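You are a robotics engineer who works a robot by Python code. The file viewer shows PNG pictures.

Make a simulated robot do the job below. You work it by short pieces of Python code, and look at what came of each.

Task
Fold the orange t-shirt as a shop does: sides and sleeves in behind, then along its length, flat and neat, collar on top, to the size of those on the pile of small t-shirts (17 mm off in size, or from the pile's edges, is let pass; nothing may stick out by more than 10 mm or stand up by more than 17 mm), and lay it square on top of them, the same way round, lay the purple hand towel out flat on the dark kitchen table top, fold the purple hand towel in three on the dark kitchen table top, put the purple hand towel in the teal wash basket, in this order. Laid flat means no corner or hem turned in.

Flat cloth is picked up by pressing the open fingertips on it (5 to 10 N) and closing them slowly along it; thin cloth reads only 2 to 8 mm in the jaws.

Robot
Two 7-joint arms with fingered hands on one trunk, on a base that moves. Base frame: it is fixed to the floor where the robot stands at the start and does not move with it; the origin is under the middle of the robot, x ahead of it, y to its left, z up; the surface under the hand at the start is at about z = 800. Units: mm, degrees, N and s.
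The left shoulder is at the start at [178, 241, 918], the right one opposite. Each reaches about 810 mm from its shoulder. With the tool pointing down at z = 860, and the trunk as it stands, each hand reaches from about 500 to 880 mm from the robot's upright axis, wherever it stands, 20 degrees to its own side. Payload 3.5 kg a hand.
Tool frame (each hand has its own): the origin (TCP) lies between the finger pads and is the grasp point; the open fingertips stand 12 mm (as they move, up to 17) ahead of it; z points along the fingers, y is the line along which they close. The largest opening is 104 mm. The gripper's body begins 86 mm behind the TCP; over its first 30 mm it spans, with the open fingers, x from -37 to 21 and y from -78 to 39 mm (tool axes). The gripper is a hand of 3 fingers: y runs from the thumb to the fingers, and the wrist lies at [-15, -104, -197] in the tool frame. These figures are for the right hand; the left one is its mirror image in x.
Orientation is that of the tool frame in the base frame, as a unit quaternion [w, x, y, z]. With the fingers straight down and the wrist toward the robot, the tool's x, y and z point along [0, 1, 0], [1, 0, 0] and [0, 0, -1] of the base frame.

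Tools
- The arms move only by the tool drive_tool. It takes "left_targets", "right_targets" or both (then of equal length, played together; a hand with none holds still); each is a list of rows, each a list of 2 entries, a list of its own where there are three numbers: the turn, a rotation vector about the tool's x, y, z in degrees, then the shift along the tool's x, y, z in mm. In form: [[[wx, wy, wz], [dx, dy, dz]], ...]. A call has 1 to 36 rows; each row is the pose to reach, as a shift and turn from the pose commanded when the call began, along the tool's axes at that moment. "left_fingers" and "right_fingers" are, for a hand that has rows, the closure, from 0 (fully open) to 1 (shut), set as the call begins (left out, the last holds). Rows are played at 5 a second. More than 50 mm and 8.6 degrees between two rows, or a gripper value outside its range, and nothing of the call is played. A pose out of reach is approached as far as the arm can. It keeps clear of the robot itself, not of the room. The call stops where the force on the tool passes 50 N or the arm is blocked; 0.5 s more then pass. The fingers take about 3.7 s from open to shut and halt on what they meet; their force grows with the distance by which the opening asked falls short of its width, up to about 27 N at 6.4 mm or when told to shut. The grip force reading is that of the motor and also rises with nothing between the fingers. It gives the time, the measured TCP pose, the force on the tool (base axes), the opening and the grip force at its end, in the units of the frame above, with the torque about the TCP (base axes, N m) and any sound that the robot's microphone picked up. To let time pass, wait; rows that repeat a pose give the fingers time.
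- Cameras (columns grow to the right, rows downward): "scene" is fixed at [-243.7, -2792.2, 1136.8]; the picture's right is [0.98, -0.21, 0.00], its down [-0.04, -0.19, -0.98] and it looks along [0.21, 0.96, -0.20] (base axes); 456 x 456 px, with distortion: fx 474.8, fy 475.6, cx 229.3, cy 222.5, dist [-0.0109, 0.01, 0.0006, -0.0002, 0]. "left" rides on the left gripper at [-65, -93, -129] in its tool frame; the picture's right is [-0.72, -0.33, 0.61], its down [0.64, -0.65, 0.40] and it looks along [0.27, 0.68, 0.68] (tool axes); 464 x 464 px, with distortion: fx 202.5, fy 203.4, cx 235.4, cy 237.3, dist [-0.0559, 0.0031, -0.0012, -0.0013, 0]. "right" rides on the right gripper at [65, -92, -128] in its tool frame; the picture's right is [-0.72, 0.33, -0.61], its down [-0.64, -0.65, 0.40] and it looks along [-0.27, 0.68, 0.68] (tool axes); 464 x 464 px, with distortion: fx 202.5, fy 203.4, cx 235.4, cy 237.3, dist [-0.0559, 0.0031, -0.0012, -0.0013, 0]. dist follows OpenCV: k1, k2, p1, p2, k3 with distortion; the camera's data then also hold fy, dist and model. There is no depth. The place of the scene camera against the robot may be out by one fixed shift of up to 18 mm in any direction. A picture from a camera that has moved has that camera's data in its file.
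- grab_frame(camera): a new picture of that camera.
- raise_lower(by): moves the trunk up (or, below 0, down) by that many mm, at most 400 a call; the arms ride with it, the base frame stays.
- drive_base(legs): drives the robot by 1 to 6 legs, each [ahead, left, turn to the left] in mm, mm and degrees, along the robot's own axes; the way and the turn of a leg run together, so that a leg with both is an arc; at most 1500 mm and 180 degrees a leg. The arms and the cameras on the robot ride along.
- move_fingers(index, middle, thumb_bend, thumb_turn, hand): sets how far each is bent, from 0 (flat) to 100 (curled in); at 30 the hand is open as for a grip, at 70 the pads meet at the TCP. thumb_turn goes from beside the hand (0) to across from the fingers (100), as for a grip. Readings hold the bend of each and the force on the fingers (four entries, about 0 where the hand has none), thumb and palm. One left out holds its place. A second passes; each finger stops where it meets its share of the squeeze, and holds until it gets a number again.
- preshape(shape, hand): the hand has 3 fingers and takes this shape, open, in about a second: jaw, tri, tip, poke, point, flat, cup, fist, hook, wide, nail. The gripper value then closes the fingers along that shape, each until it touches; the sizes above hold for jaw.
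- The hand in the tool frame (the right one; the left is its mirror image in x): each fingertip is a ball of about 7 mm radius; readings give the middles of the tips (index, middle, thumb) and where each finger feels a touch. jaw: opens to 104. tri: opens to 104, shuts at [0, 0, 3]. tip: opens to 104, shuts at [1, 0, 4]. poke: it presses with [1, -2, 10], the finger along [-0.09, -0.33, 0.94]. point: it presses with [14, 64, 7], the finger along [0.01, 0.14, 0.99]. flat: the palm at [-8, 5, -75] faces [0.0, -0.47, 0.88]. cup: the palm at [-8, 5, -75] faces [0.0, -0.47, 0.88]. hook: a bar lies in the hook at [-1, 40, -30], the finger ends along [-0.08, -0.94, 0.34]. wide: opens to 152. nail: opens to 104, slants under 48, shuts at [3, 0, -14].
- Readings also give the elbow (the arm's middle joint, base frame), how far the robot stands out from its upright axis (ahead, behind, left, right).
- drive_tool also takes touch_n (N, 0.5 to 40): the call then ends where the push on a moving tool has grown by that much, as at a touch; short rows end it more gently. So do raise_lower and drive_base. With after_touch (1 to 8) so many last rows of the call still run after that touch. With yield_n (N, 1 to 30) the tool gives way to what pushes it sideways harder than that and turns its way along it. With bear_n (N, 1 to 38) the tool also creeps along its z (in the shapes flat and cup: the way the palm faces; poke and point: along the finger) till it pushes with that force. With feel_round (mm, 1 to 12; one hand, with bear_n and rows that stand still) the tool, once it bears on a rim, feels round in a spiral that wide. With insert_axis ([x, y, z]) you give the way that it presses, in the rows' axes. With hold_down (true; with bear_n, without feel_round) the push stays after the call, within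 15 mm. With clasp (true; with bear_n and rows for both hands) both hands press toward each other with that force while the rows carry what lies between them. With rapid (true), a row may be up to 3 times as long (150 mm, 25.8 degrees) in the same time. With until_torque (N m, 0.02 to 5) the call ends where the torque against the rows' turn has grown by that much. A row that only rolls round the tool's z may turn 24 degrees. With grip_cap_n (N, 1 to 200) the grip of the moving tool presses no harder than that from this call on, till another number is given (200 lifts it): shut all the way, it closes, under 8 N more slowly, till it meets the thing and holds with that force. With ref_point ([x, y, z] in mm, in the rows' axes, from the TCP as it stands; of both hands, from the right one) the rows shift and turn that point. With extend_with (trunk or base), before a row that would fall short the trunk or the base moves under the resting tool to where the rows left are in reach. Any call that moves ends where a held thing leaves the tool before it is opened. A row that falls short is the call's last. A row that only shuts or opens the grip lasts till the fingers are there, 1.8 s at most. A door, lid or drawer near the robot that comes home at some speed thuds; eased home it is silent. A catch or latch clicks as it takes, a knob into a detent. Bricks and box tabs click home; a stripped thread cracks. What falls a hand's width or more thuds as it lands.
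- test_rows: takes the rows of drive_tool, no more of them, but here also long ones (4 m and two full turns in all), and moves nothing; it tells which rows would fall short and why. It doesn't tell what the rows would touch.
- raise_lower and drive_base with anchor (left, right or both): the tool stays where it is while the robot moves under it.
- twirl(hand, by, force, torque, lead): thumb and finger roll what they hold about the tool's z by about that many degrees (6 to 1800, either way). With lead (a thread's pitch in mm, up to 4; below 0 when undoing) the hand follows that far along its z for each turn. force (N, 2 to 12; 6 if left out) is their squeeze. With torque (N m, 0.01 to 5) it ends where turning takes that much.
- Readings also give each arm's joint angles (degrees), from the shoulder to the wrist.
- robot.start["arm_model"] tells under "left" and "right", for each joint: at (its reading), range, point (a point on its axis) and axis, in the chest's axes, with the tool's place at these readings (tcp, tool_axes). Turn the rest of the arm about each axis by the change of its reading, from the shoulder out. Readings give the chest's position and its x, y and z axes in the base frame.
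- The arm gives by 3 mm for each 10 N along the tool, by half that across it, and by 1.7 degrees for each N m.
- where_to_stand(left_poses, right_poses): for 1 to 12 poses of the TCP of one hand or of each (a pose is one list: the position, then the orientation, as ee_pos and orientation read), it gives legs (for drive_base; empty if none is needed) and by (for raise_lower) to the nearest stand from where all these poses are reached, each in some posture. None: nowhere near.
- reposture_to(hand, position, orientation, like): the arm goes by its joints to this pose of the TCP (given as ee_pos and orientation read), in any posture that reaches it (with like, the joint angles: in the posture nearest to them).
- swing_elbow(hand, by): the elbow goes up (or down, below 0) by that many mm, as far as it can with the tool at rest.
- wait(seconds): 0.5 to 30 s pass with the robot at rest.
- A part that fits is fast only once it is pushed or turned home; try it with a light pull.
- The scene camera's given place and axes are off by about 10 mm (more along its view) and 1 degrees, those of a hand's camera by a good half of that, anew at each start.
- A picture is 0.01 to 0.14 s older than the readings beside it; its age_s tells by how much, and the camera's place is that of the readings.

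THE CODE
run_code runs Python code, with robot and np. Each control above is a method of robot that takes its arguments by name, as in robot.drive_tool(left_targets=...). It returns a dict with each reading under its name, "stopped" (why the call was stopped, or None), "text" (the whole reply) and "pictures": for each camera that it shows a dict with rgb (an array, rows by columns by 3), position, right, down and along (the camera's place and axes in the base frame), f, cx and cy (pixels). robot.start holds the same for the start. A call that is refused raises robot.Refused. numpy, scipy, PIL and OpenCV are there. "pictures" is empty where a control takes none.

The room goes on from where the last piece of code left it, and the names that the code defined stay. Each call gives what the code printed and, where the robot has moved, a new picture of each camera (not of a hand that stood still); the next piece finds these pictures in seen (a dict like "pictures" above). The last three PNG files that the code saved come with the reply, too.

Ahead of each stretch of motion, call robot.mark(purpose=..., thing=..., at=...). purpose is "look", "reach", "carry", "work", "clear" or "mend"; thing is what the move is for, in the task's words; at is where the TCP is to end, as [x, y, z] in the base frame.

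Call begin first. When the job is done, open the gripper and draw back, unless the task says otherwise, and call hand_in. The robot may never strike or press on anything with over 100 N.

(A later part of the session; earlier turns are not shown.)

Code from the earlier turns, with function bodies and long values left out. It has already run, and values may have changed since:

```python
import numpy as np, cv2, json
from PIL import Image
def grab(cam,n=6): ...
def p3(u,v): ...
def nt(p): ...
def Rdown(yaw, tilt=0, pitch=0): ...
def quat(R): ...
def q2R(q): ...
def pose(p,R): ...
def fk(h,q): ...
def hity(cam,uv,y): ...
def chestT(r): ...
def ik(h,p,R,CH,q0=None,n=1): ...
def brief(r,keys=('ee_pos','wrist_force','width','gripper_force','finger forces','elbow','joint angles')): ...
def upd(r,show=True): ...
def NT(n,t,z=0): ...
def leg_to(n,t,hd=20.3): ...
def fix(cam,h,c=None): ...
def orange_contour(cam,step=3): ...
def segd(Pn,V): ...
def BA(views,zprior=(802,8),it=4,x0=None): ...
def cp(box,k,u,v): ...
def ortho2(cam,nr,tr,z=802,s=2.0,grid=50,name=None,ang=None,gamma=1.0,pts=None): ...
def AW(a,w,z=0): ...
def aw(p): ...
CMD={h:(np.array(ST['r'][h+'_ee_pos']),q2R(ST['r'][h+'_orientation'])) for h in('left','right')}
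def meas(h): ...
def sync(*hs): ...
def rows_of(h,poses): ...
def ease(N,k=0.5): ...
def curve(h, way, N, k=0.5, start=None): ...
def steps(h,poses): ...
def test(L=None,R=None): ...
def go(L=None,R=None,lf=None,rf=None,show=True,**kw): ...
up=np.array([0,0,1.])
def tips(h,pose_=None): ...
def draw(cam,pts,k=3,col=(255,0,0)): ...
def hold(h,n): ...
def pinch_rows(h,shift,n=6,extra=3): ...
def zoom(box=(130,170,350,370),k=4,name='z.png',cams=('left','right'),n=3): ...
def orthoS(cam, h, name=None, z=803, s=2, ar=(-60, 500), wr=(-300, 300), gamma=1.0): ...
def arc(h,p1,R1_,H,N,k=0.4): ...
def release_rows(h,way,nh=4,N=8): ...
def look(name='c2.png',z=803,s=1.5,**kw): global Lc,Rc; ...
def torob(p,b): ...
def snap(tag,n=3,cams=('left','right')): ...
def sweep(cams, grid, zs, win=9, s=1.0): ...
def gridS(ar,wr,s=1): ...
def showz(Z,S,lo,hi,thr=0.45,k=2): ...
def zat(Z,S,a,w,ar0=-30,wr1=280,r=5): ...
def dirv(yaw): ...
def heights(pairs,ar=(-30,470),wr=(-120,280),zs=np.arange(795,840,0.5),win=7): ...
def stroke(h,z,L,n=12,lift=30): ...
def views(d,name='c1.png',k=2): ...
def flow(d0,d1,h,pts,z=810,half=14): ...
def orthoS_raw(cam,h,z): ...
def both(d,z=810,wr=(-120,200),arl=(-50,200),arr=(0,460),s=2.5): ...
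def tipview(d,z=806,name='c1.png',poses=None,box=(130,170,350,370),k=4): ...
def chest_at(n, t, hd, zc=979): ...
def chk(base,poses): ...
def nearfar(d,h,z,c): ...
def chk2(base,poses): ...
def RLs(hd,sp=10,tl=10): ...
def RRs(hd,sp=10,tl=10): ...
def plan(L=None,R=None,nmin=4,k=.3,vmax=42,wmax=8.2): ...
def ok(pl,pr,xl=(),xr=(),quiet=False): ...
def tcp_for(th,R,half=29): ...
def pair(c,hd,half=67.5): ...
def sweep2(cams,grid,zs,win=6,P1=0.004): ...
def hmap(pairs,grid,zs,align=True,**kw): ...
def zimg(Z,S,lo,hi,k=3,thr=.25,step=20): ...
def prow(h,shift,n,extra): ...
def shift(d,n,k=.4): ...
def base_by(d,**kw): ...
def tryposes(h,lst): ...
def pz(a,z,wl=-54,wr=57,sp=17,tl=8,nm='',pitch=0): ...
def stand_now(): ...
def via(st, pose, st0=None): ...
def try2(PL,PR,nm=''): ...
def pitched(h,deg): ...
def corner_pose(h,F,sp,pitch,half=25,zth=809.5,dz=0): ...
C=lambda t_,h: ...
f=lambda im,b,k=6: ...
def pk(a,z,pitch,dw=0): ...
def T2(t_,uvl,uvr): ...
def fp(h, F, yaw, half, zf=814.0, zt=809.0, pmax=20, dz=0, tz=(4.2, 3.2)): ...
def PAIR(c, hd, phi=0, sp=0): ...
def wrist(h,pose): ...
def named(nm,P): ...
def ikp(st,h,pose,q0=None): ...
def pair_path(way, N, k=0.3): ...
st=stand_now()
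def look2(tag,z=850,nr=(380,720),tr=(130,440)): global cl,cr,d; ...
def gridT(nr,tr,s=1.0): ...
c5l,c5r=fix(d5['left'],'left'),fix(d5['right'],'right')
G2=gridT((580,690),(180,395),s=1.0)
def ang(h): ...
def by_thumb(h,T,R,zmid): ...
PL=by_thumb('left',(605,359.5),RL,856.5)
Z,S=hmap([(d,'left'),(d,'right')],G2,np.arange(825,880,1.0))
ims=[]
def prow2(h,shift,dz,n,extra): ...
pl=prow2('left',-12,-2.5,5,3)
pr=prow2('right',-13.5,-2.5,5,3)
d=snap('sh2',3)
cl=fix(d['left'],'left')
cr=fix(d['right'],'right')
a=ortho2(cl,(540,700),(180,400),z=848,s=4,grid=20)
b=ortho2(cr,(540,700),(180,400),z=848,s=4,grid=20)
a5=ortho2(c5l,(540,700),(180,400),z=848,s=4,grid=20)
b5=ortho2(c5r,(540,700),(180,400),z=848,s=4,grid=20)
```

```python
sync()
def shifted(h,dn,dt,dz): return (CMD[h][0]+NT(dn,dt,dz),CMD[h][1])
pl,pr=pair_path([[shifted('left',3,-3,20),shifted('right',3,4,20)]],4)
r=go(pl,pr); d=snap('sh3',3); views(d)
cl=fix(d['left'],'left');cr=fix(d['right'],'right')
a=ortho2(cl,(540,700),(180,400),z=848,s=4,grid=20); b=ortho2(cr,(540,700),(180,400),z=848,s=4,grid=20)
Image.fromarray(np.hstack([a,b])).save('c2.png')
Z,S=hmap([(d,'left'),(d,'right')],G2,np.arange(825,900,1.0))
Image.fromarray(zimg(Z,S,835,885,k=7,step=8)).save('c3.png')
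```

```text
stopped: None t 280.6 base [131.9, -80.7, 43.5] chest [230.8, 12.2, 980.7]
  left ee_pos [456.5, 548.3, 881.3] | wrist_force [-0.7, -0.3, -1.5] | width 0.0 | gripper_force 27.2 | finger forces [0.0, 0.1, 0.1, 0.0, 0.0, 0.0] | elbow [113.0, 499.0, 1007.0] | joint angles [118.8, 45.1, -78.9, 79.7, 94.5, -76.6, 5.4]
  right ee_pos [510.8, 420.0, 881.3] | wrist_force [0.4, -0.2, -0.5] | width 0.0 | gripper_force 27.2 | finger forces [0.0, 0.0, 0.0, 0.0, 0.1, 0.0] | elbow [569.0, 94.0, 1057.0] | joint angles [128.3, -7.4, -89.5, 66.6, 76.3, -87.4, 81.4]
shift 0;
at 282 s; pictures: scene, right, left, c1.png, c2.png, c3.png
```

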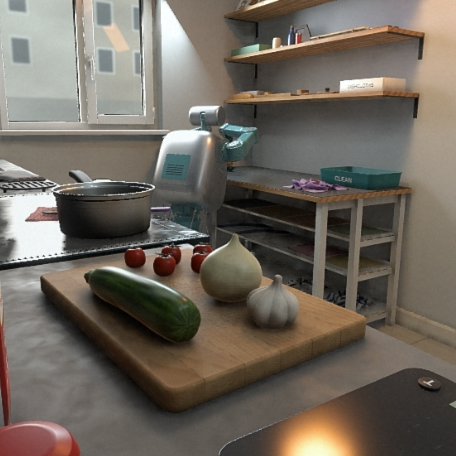

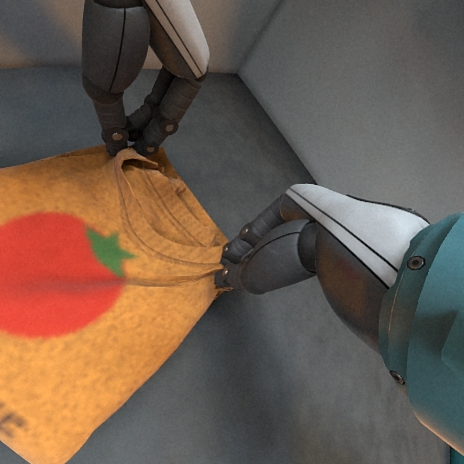

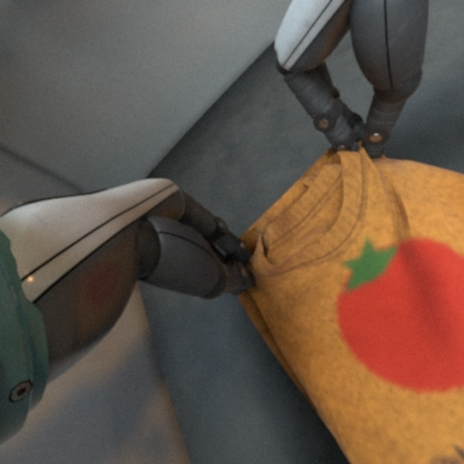

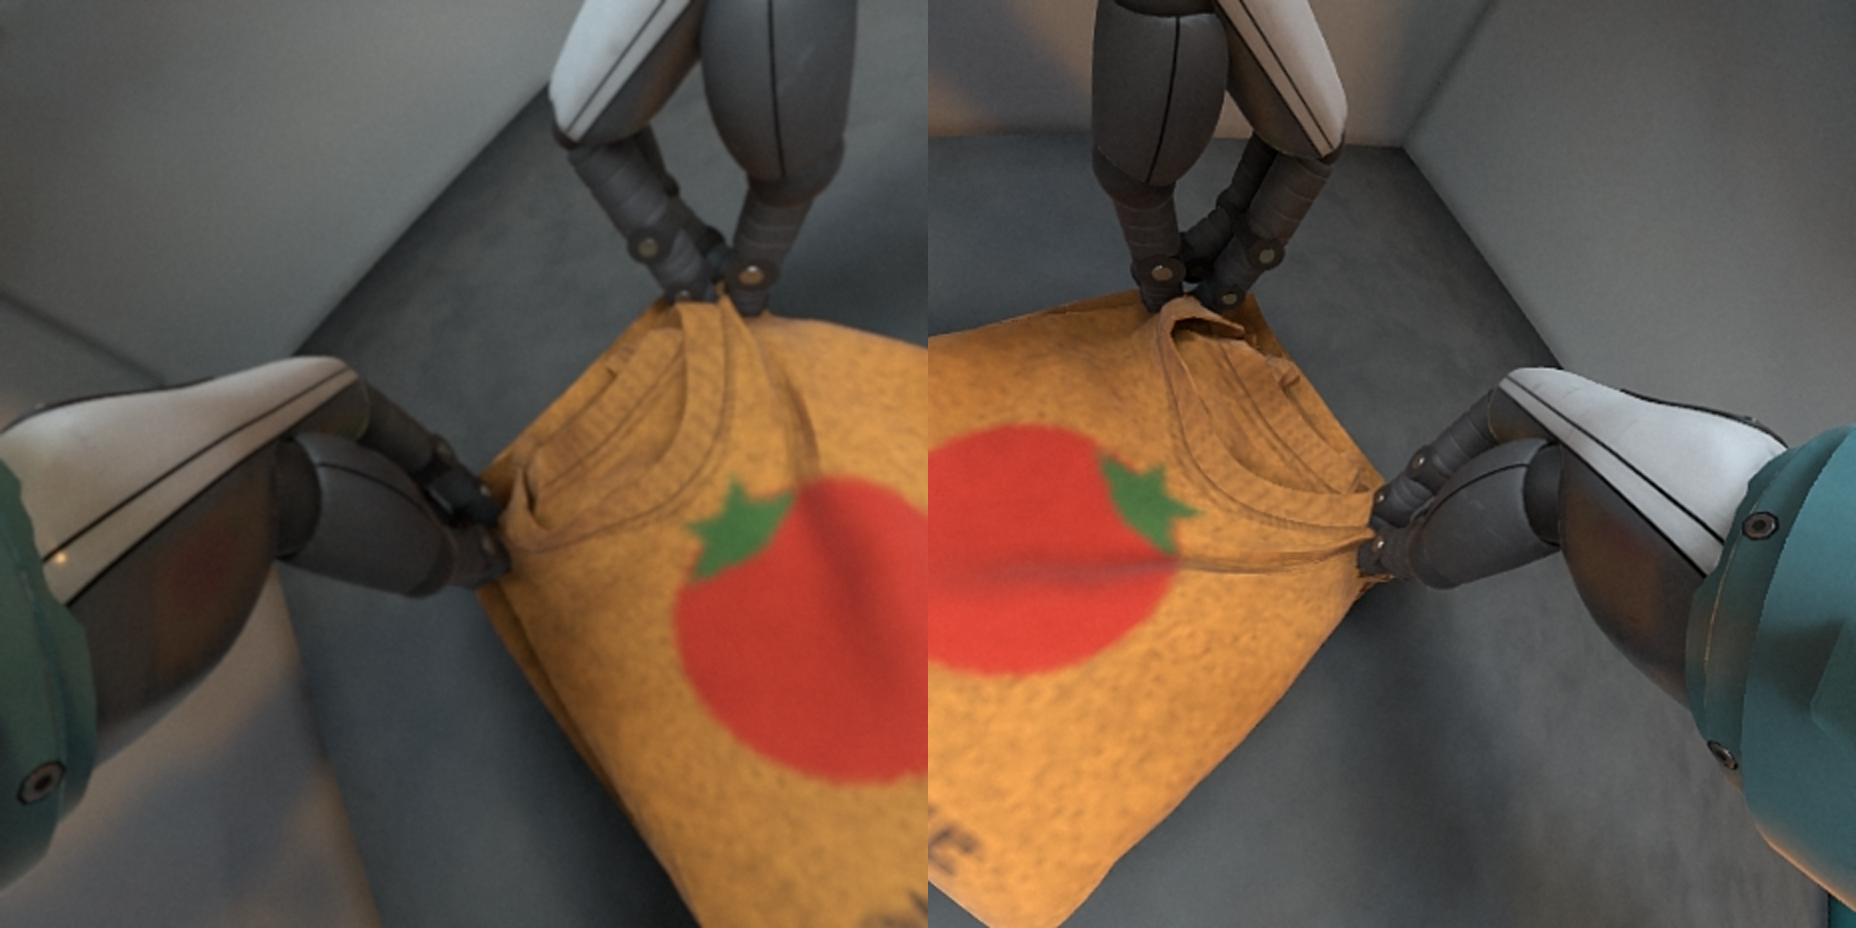

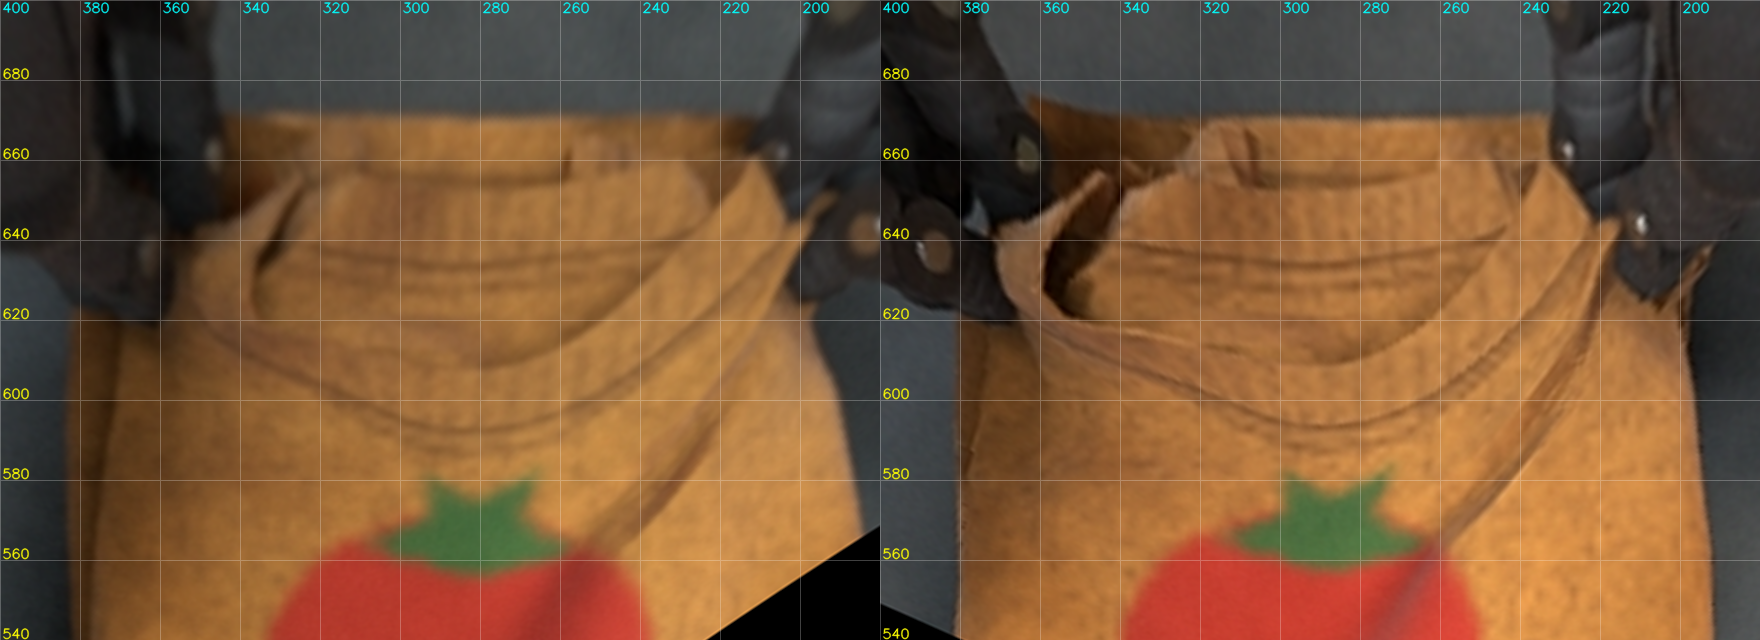

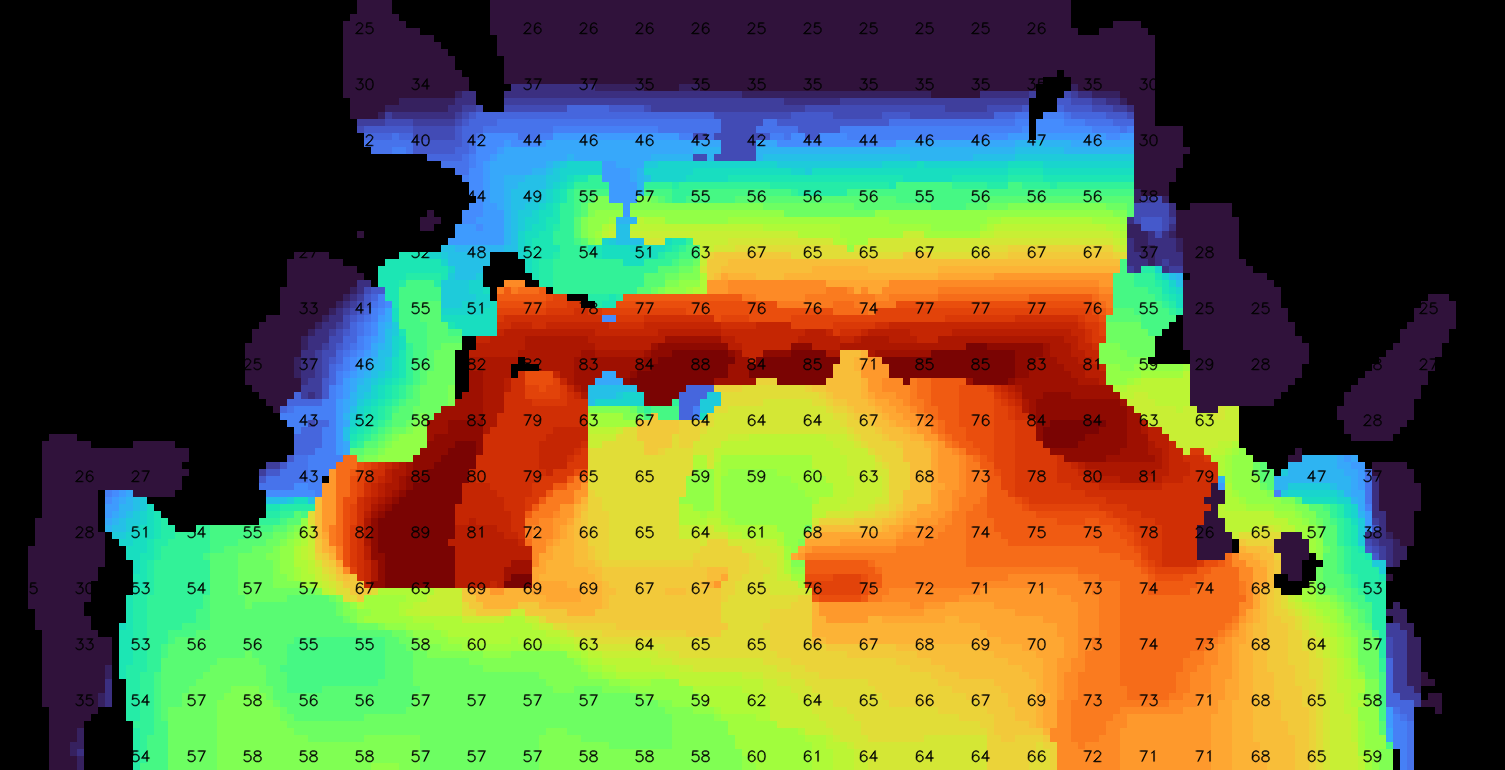

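```python
sync()
pl,pr=pair_path([[shifted('left',29,-6,-3),shifted('right',14,0,-3)]],5)
if ok(pl,pr):
    r=go(pl,pr); d=snap('sh4',3); views(d)
    cl=fix(d['left'],'left');cr=fix(d['right'],'right')
    a=ortho2(cl,(440,700),(180,400),z=862,s=4,grid=20); b=ortho2(cr,(440,700),(180,400),z=862,s=4,grid=20)
    Image.fromarray(np.hstack([a,b])).save('c2.png')
    G3=gridT((520,690),(180,395),s=1.0)
    Z,S=hmap([(d,'left'),(d,'right')],G3,np.arange(825,900,1.0))
    Image.fromarray(zimg(Z,S,835,885,k=6,step=10)).save('c3.png')
    print(np.round(nt(tips('left')),1),np.round(nt(tips('right')),1))
```

```text
every row is in reach
stopped: None t 283.3 base [131.9, -80.7, 43.5] chest [230.9, 12.3, 980.4]
  left ee_pos [485.7, 553.4, 878.3] | wrist_force [-1.5, -0.6, -0.8] | width 0.0 | gripper_force 27.0 | finger forces [0.1, 0.1, 0.1, 0.0, 0.0, 0.0] | elbow [143.0, 493.0, 1011.0] | joint angles [119.6, 39.3, -80.9, 71.7, 95.0, -75.3, 3.0]
  right ee_pos [523.9, 424.4, 879.0] | wrist_force [0.0, 0.1, 0.1] | width 0.0 | gripper_force 26.7 | finger forces [0.1, 0.0, 0.0, 0.1, 0.0, 0.0] | elbow [571.0, 94.0, 1053.0] | joint angles [127.6, -7.2, -89.6, 64.4, 75.8, -86.5, 79.1]
shift -1; [[654.7 342.3 873. ]
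 [643.8 360.8 877.4]
 [642.7 350.2 876.2]] [[639.6 223.9 873.7]
 [643.6 204.9 875.4]
 [632.6 214.  877. ]]
at 283 s; pictures: scene, right, left, c1.png, c2.png, c3.png
```

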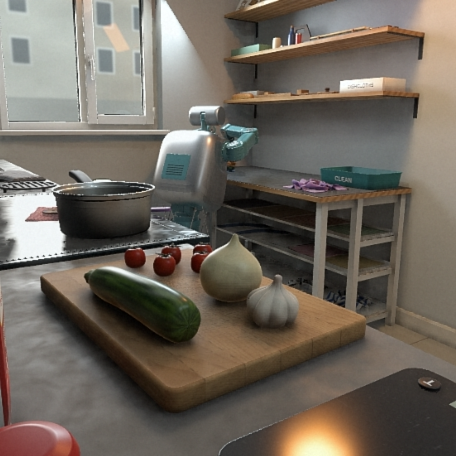

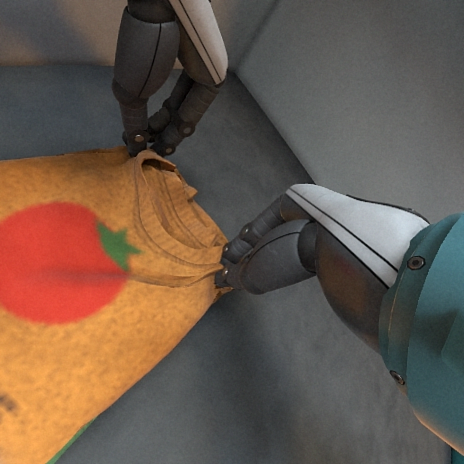

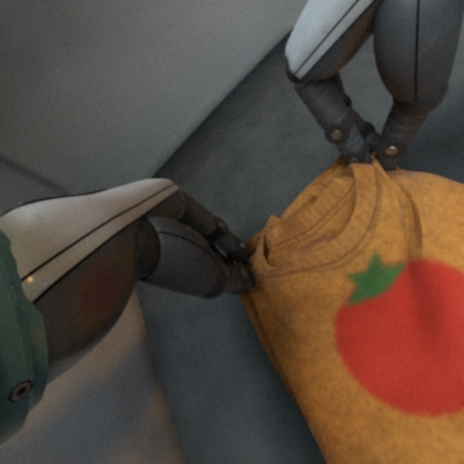

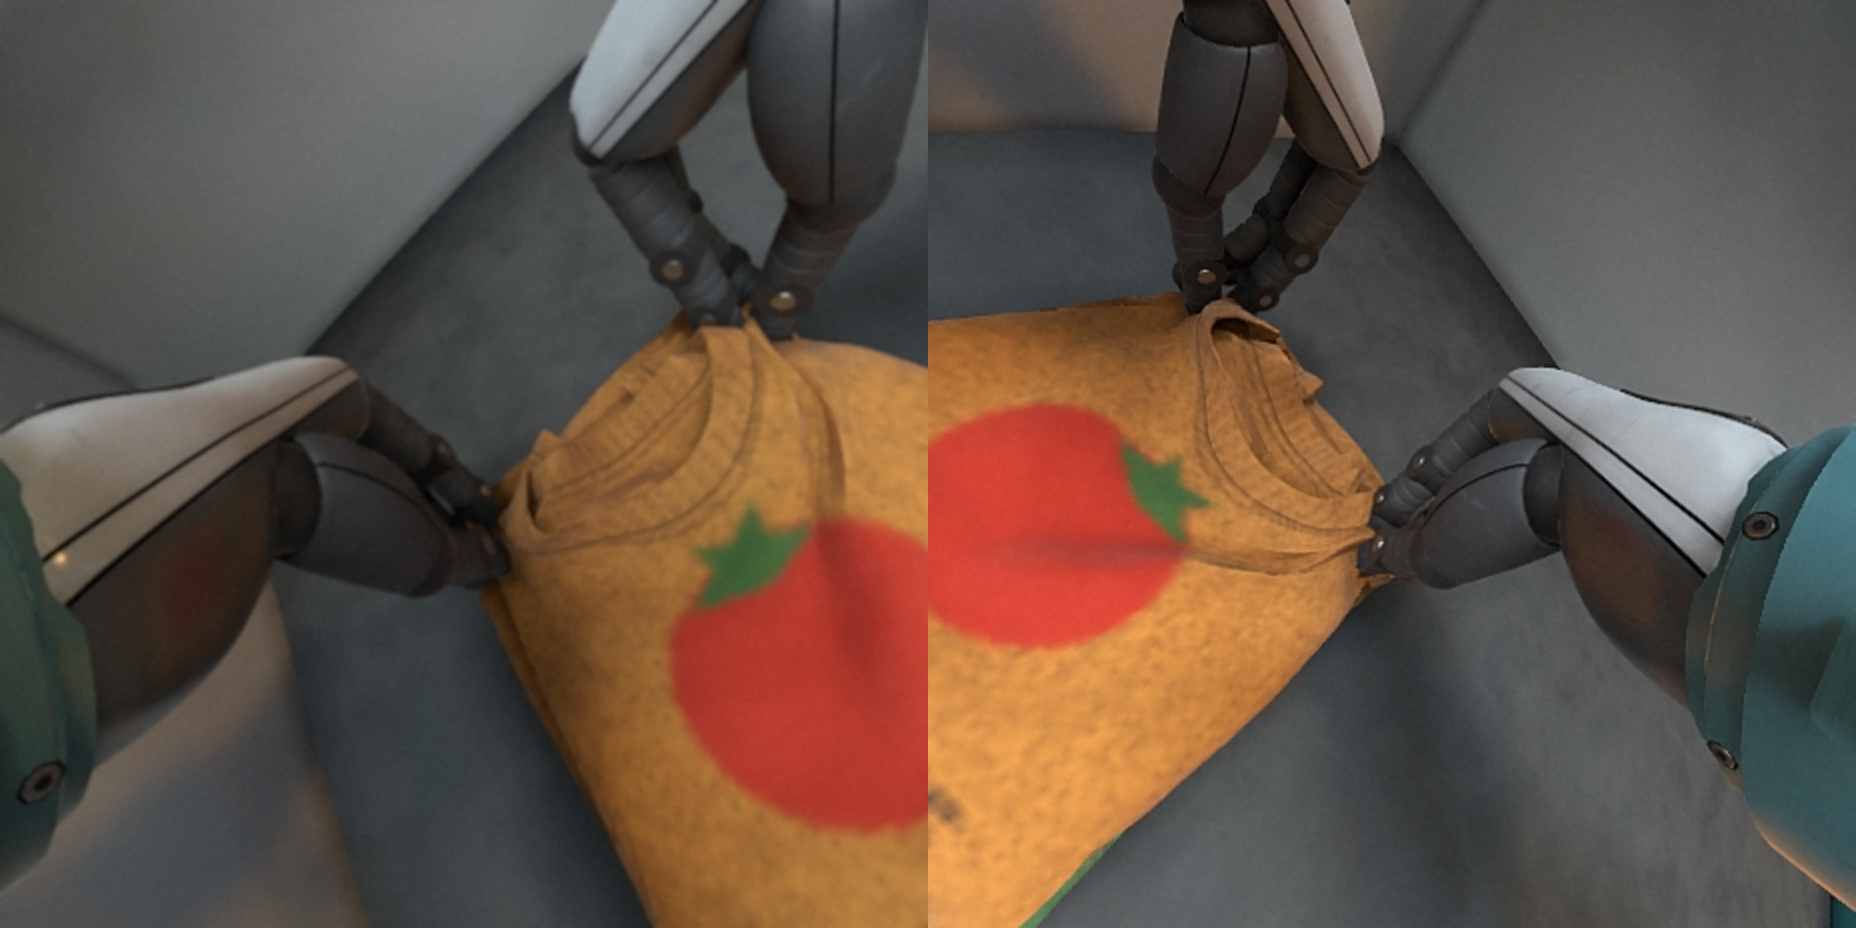

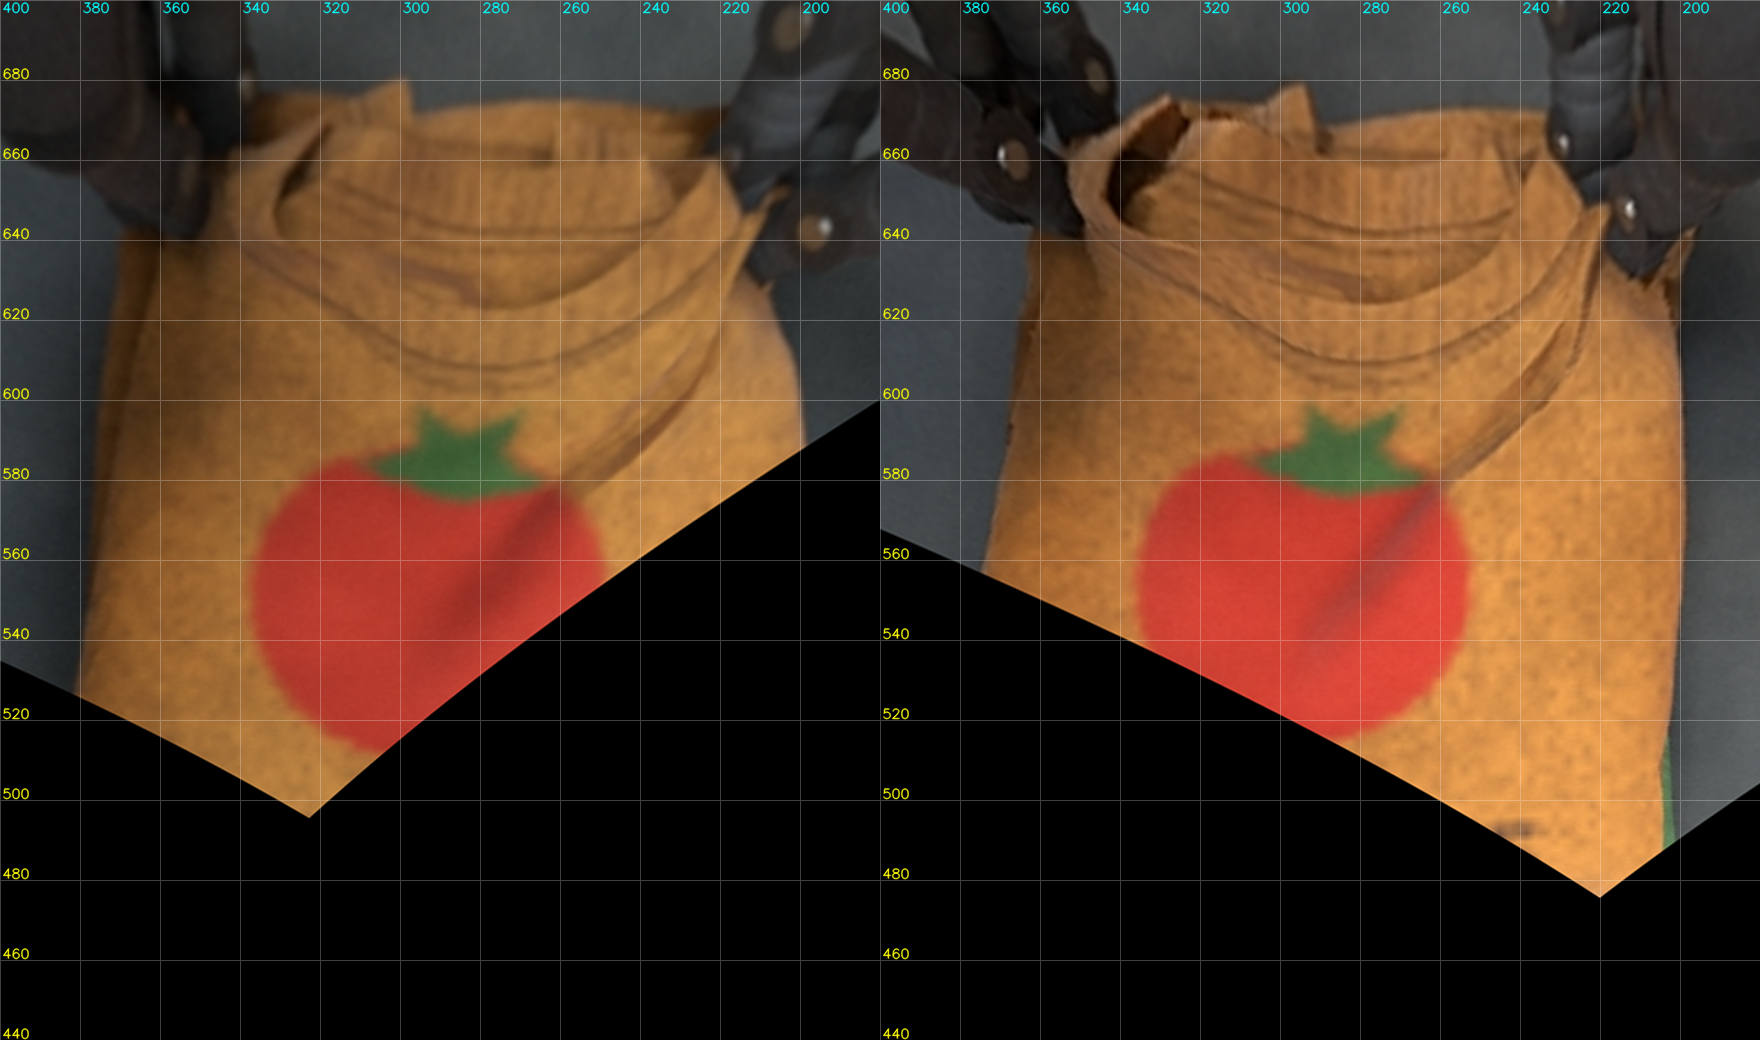

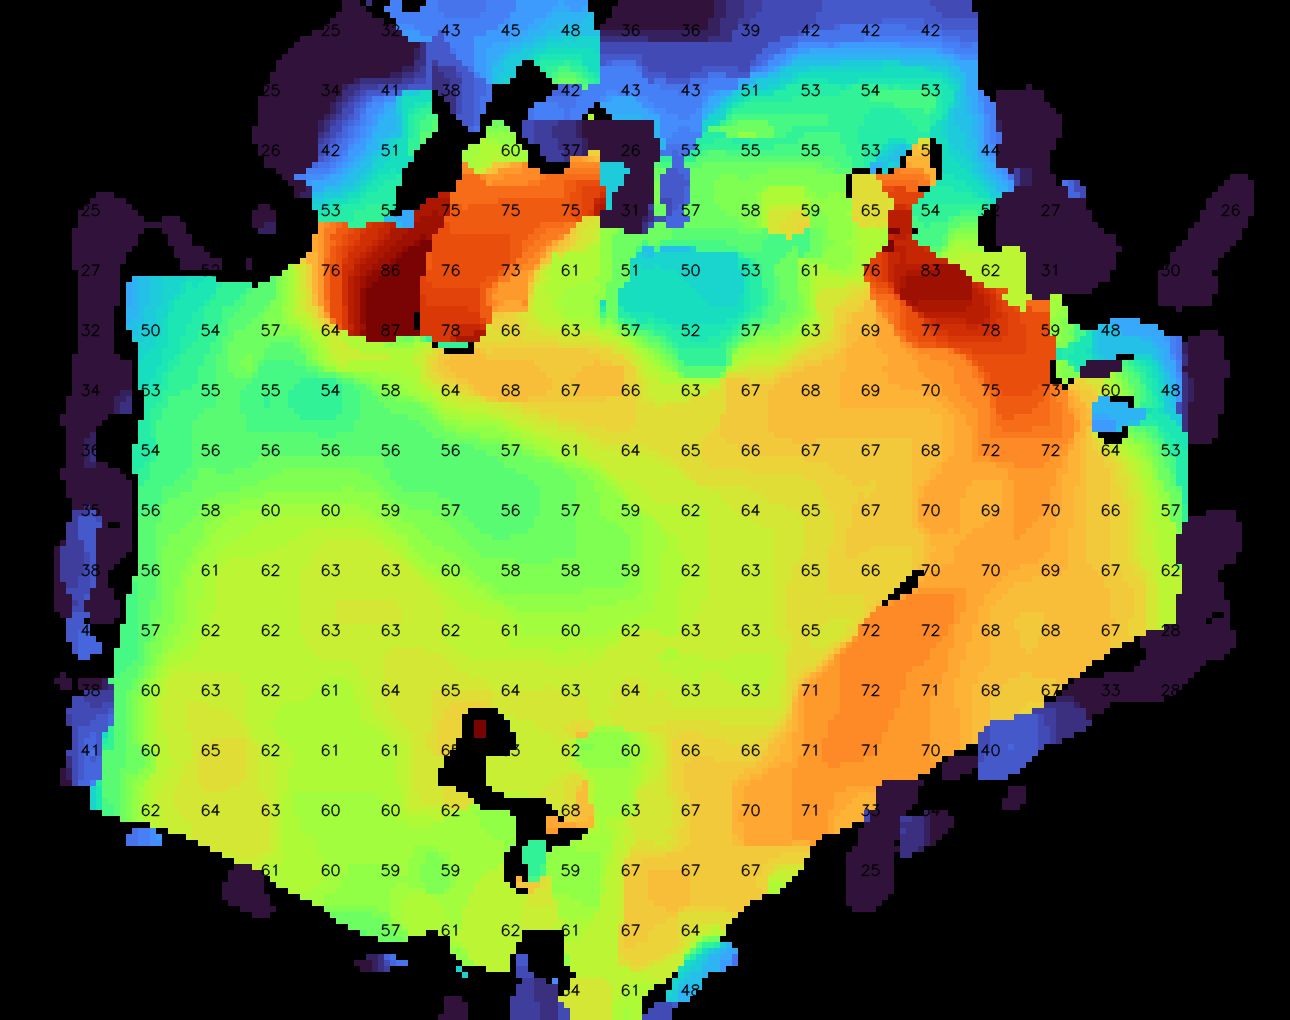

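```python
sync()
robot.mark(purpose='clear',thing='orange t-shirt shoulders',at=shifted('left',40,0,-10)[0].tolist())
pl,pr=pair_path([[shifted('left',8,2,-8),shifted('right',14,0,-8)],[shifted('left',42,4,-11),shifted('right',52,1,-12)]],8)
pl=hold('left',3)+pl; pr=hold('right',3)+pr
if ok(pl,pr):
    r=go(pl,pr,lf=0.72,rf=0.72); d=snap('sh5',3); views(d)
    cl=fix(d['left'],'left');cr=fix(d['right'],'right')
    a=ortho2(cl,(540,720),(180,400),z=850,s=4,grid=20); b=ortho2(cr,(540,720),(180,400),z=850,s=4,grid=20)
    Image.fromarray(np.hstack([a,b])).save('c2.png')
    G3=gridT((560,710),(180,395),s=1.0)
    Z,S=hmap([(d,'left'),(d,'right')],G3,np.arange(825,890,1.0))
    Image.fromarray(zimg(Z,S,835,875,k=6,step=10)).save('c3.png')
    print(np.round(nt(tips('left')),1),np.round(nt(tips('right')),1))
```

```text
every row is in reach
stopped: None t 286.7 base [131.9, -80.7, 43.5] chest [230.8, 12.3, 980.4]
  left ee_pos [524.0, 571.3, 867.6] | wrist_force [-0.1, 0.8, -0.2] | width 29.2 | gripper_force 0.1 | finger forces [0.0, 0.1, 0.0, 0.0, 0.1, 0.0] | elbow [191.0, 479.0, 1009.0] | joint angles [118.3, 29.8, -80.2, 55.6, 94.6, -74.7, -4.3]
  right ee_pos [572.0, 443.8, 866.8] | wrist_force [-0.2, 0.6, -0.8] | width 30.4 | gripper_force 0.1 | finger forces [0.0, 0.0, 0.0, 0.0, 0.0, 0.0] | elbow [568.0, 101.0, 1038.0] | joint angles [124.6, -8.5, -89.8, 52.3, 74.2, -82.3, 69.0]
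shift -1; [[709.7 344.9 861.1]
 [711.7 361.2 860.1]
 [666.1 357.3 868. ]] [[709.4 229.9 861. ]
 [714.4 213.7 860.2]
 [669.2 211.1 866.6]]
at 287 s; pictures: scene, right, left, c1.png, c2.png, c3.png
```

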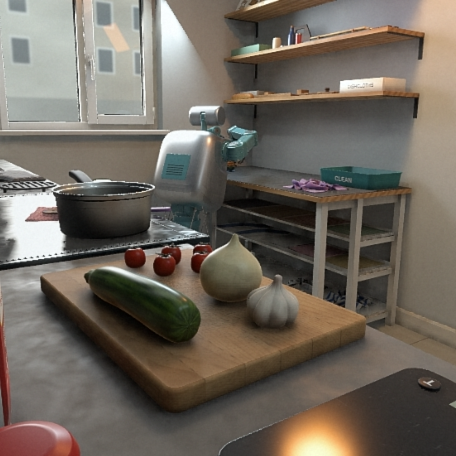

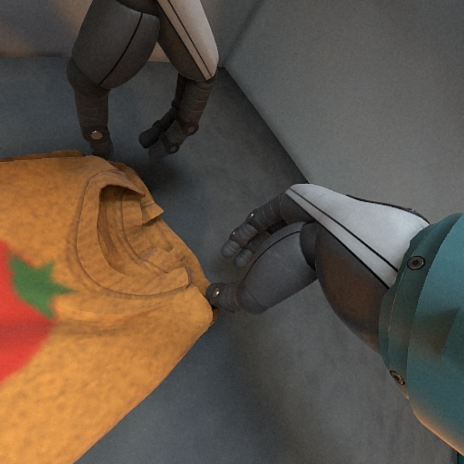

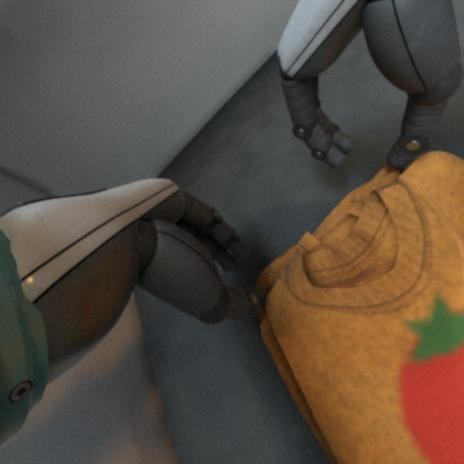

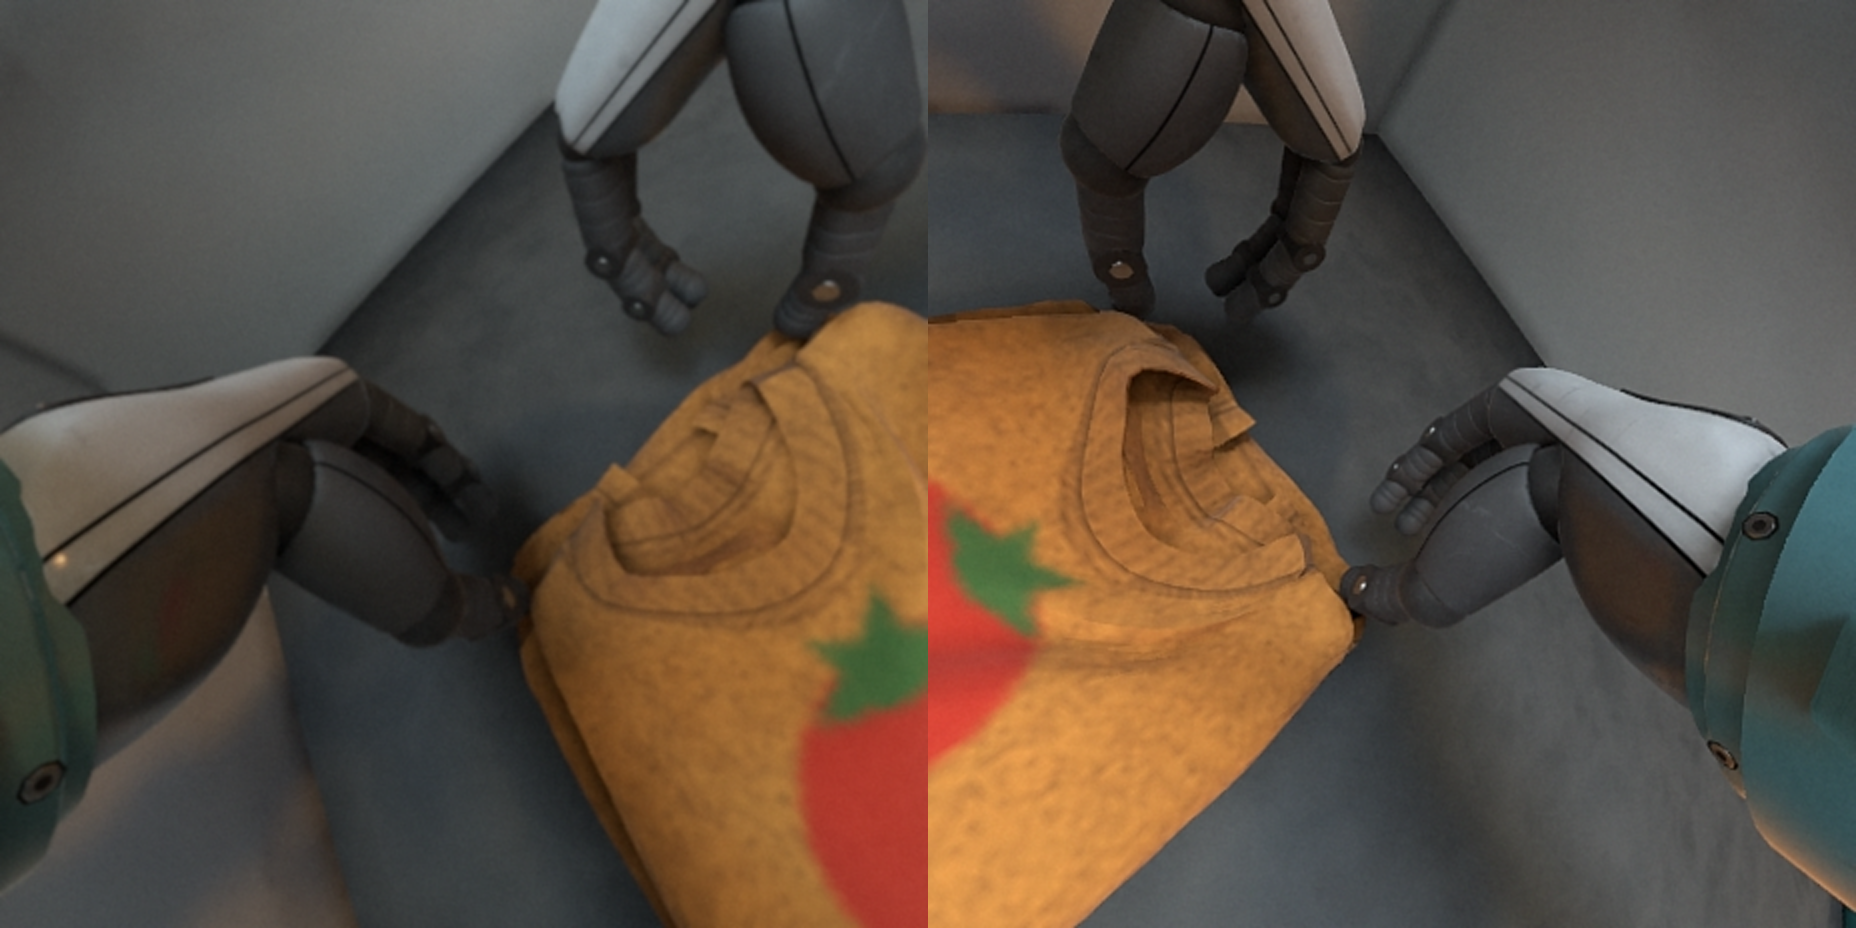

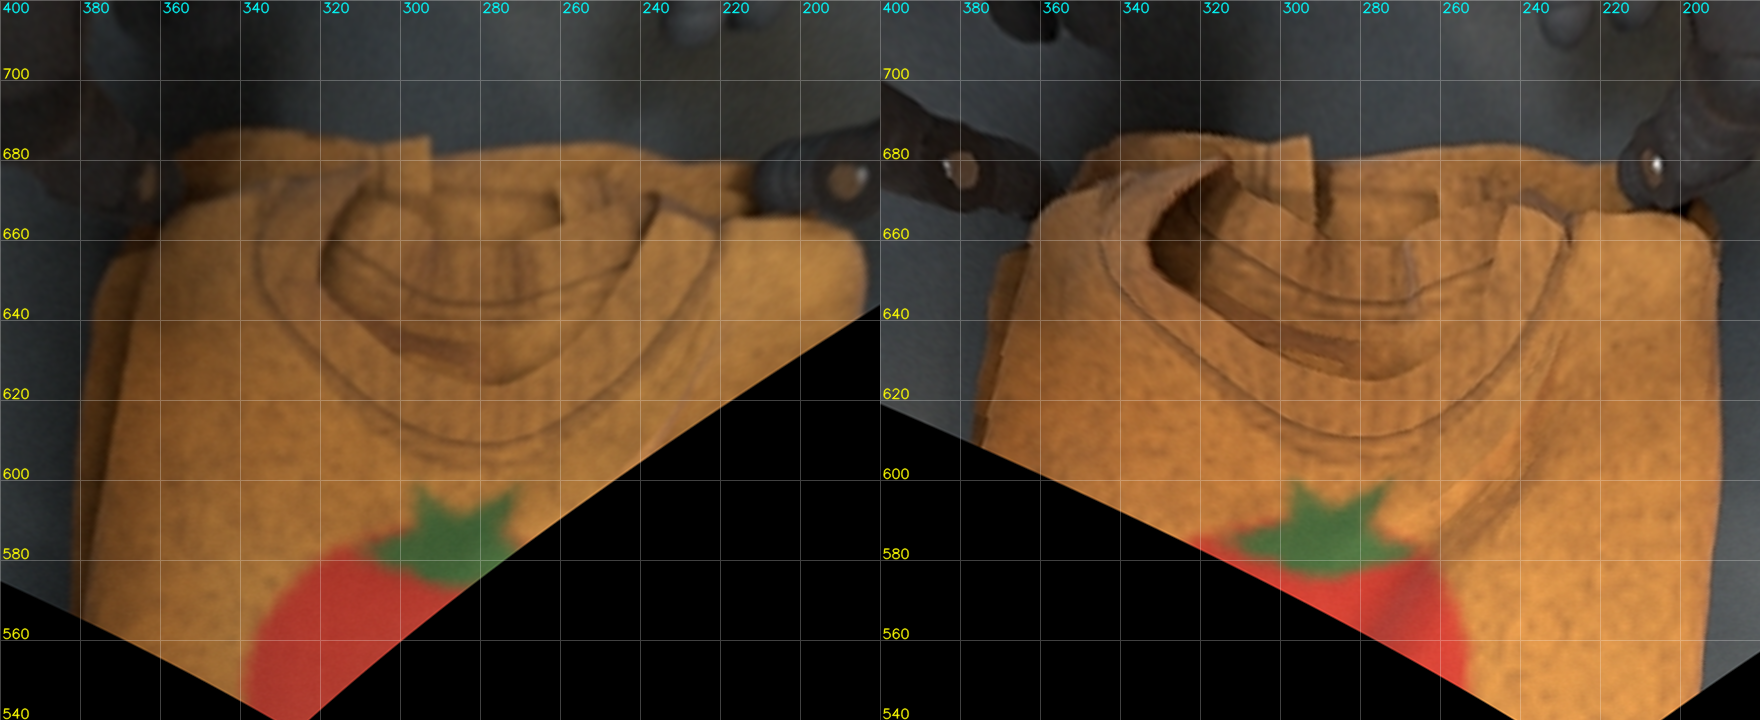

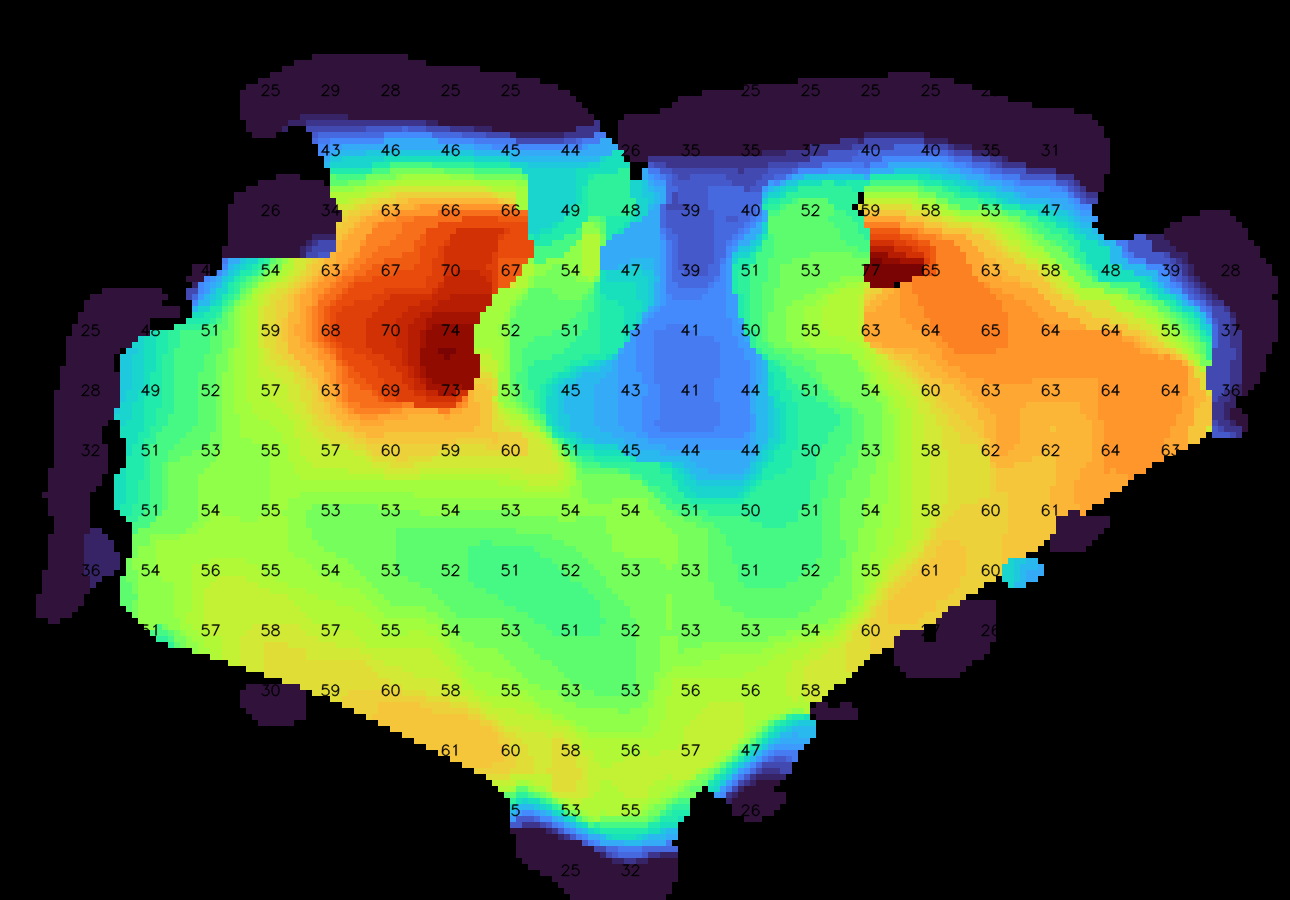

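```python
robot.mark(purpose='mend',thing='orange t-shirt fold',at=NT(560,286,945).tolist())
def sidepose(h,n,t,z,yaw,tilt,pitch): return NT(n,t,z),Rdown(yaw,tilt,pitch)
way=[[shifted('left',-2,0,24),shifted('right',-2,0,24)],
     [sidepose('left',640,352,925,8,-5,12),sidepose('right',640,220,925,37,3,12)],
     [sidepose('left',555,348,950,3,-4,18),sidepose('right',558,224,950,38,3,18)]]
for P in way:
    out=[]
    for h,p in zip(('left','right'),P):
        e,q,el=ikp(st,h,p); out.append(f"{h[0]} e{e:.0f} q{np.round(q).astype(int).tolist()} el{np.round(el).astype(int).tolist()} wr{np.round(nt(wrist(h,p))).astype(int).tolist()}")
    print(' | '.join(out))
pl,pr=pair_path(way,8)
if ok(pl,pr): 
    r=go(pl,pr); look2('sh6',z=855)
    print(nt(meas('left')[0]),nt(meas('right')[0]),nt(cl['position']),nt(cr['position']))
    G=gridT((430,700),(170,400))
    Z,S=hmap([(d,'left'),(d,'right')],G,np.arange(815,895,1.5))
    Image.fromarray(zimg(Z,S,825,890,k=4,step=15)).save('c3.png')
```

```text
l e0 q[121, 29, -80, 53, 95, -77, -5] el[346, 378, 1020] wr[615, 398, 1098] | r e0 q[127, -9, -88, 50, 76, -84, 67] el[560, -100, 1049] wr[620, 170, 1098]
l e0 q[125, 33, -79, 60, 98, -87, -5] el[326, 391, 1037] wr[588, 398, 1137] | r e0 q[131, -12, -84, 48, 81, -91, 68] el[544, -90, 1068] wr[589, 177, 1138]
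l e0 q[129, 43, -79, 77, 103, -96, -2] el[277, 420, 1048] wr[528, 388, 1168] | r e0 q[135, -16, -81, 52, 89, -98, 74] el[525, -81, 1087] wr[530, 187, 1168]
every row is in reach
stopped: None t 288.9 base [131.9, -80.7, 43.5] chest [230.7, 12.2, 981.4]
  left ee_pos [399.5, 519.4, 949.3] | wrist_force [-0.8, 0.7, -1.9] | width 29.2 | gripper_force 0.1 | finger forces [0.1, 0.0, 0.0, 0.0, 0.0, 0.1] | elbow [113.0, 491.0, 1048.0] | joint angles [128.5, 43.7, -78.7, 77.8, 102.7, -95.8, -1.3]
  right ee_pos [445.9, 403.9, 948.8] | wrist_force [0.3, 0.8, -0.2] | width 30.4 | gripper_force 0.0 | finger forces [0.0, 0.0, 0.1, 0.0, 0.1, 0.0] | elbow [521.0, 102.0, 1100.0] | joint angles [137.9, -15.0, -86.8, 53.0, 95.0, -94.0, 74.7]
[554.9 348.5 949.3] [558.3 224.1 948.8] [ 496.5  316.2 1101.5] [ 493.6  258.7 1109.9]
shift 0;
at 289 s; pictures: scene, right, left, c1.png, c2.png, c3.png
```

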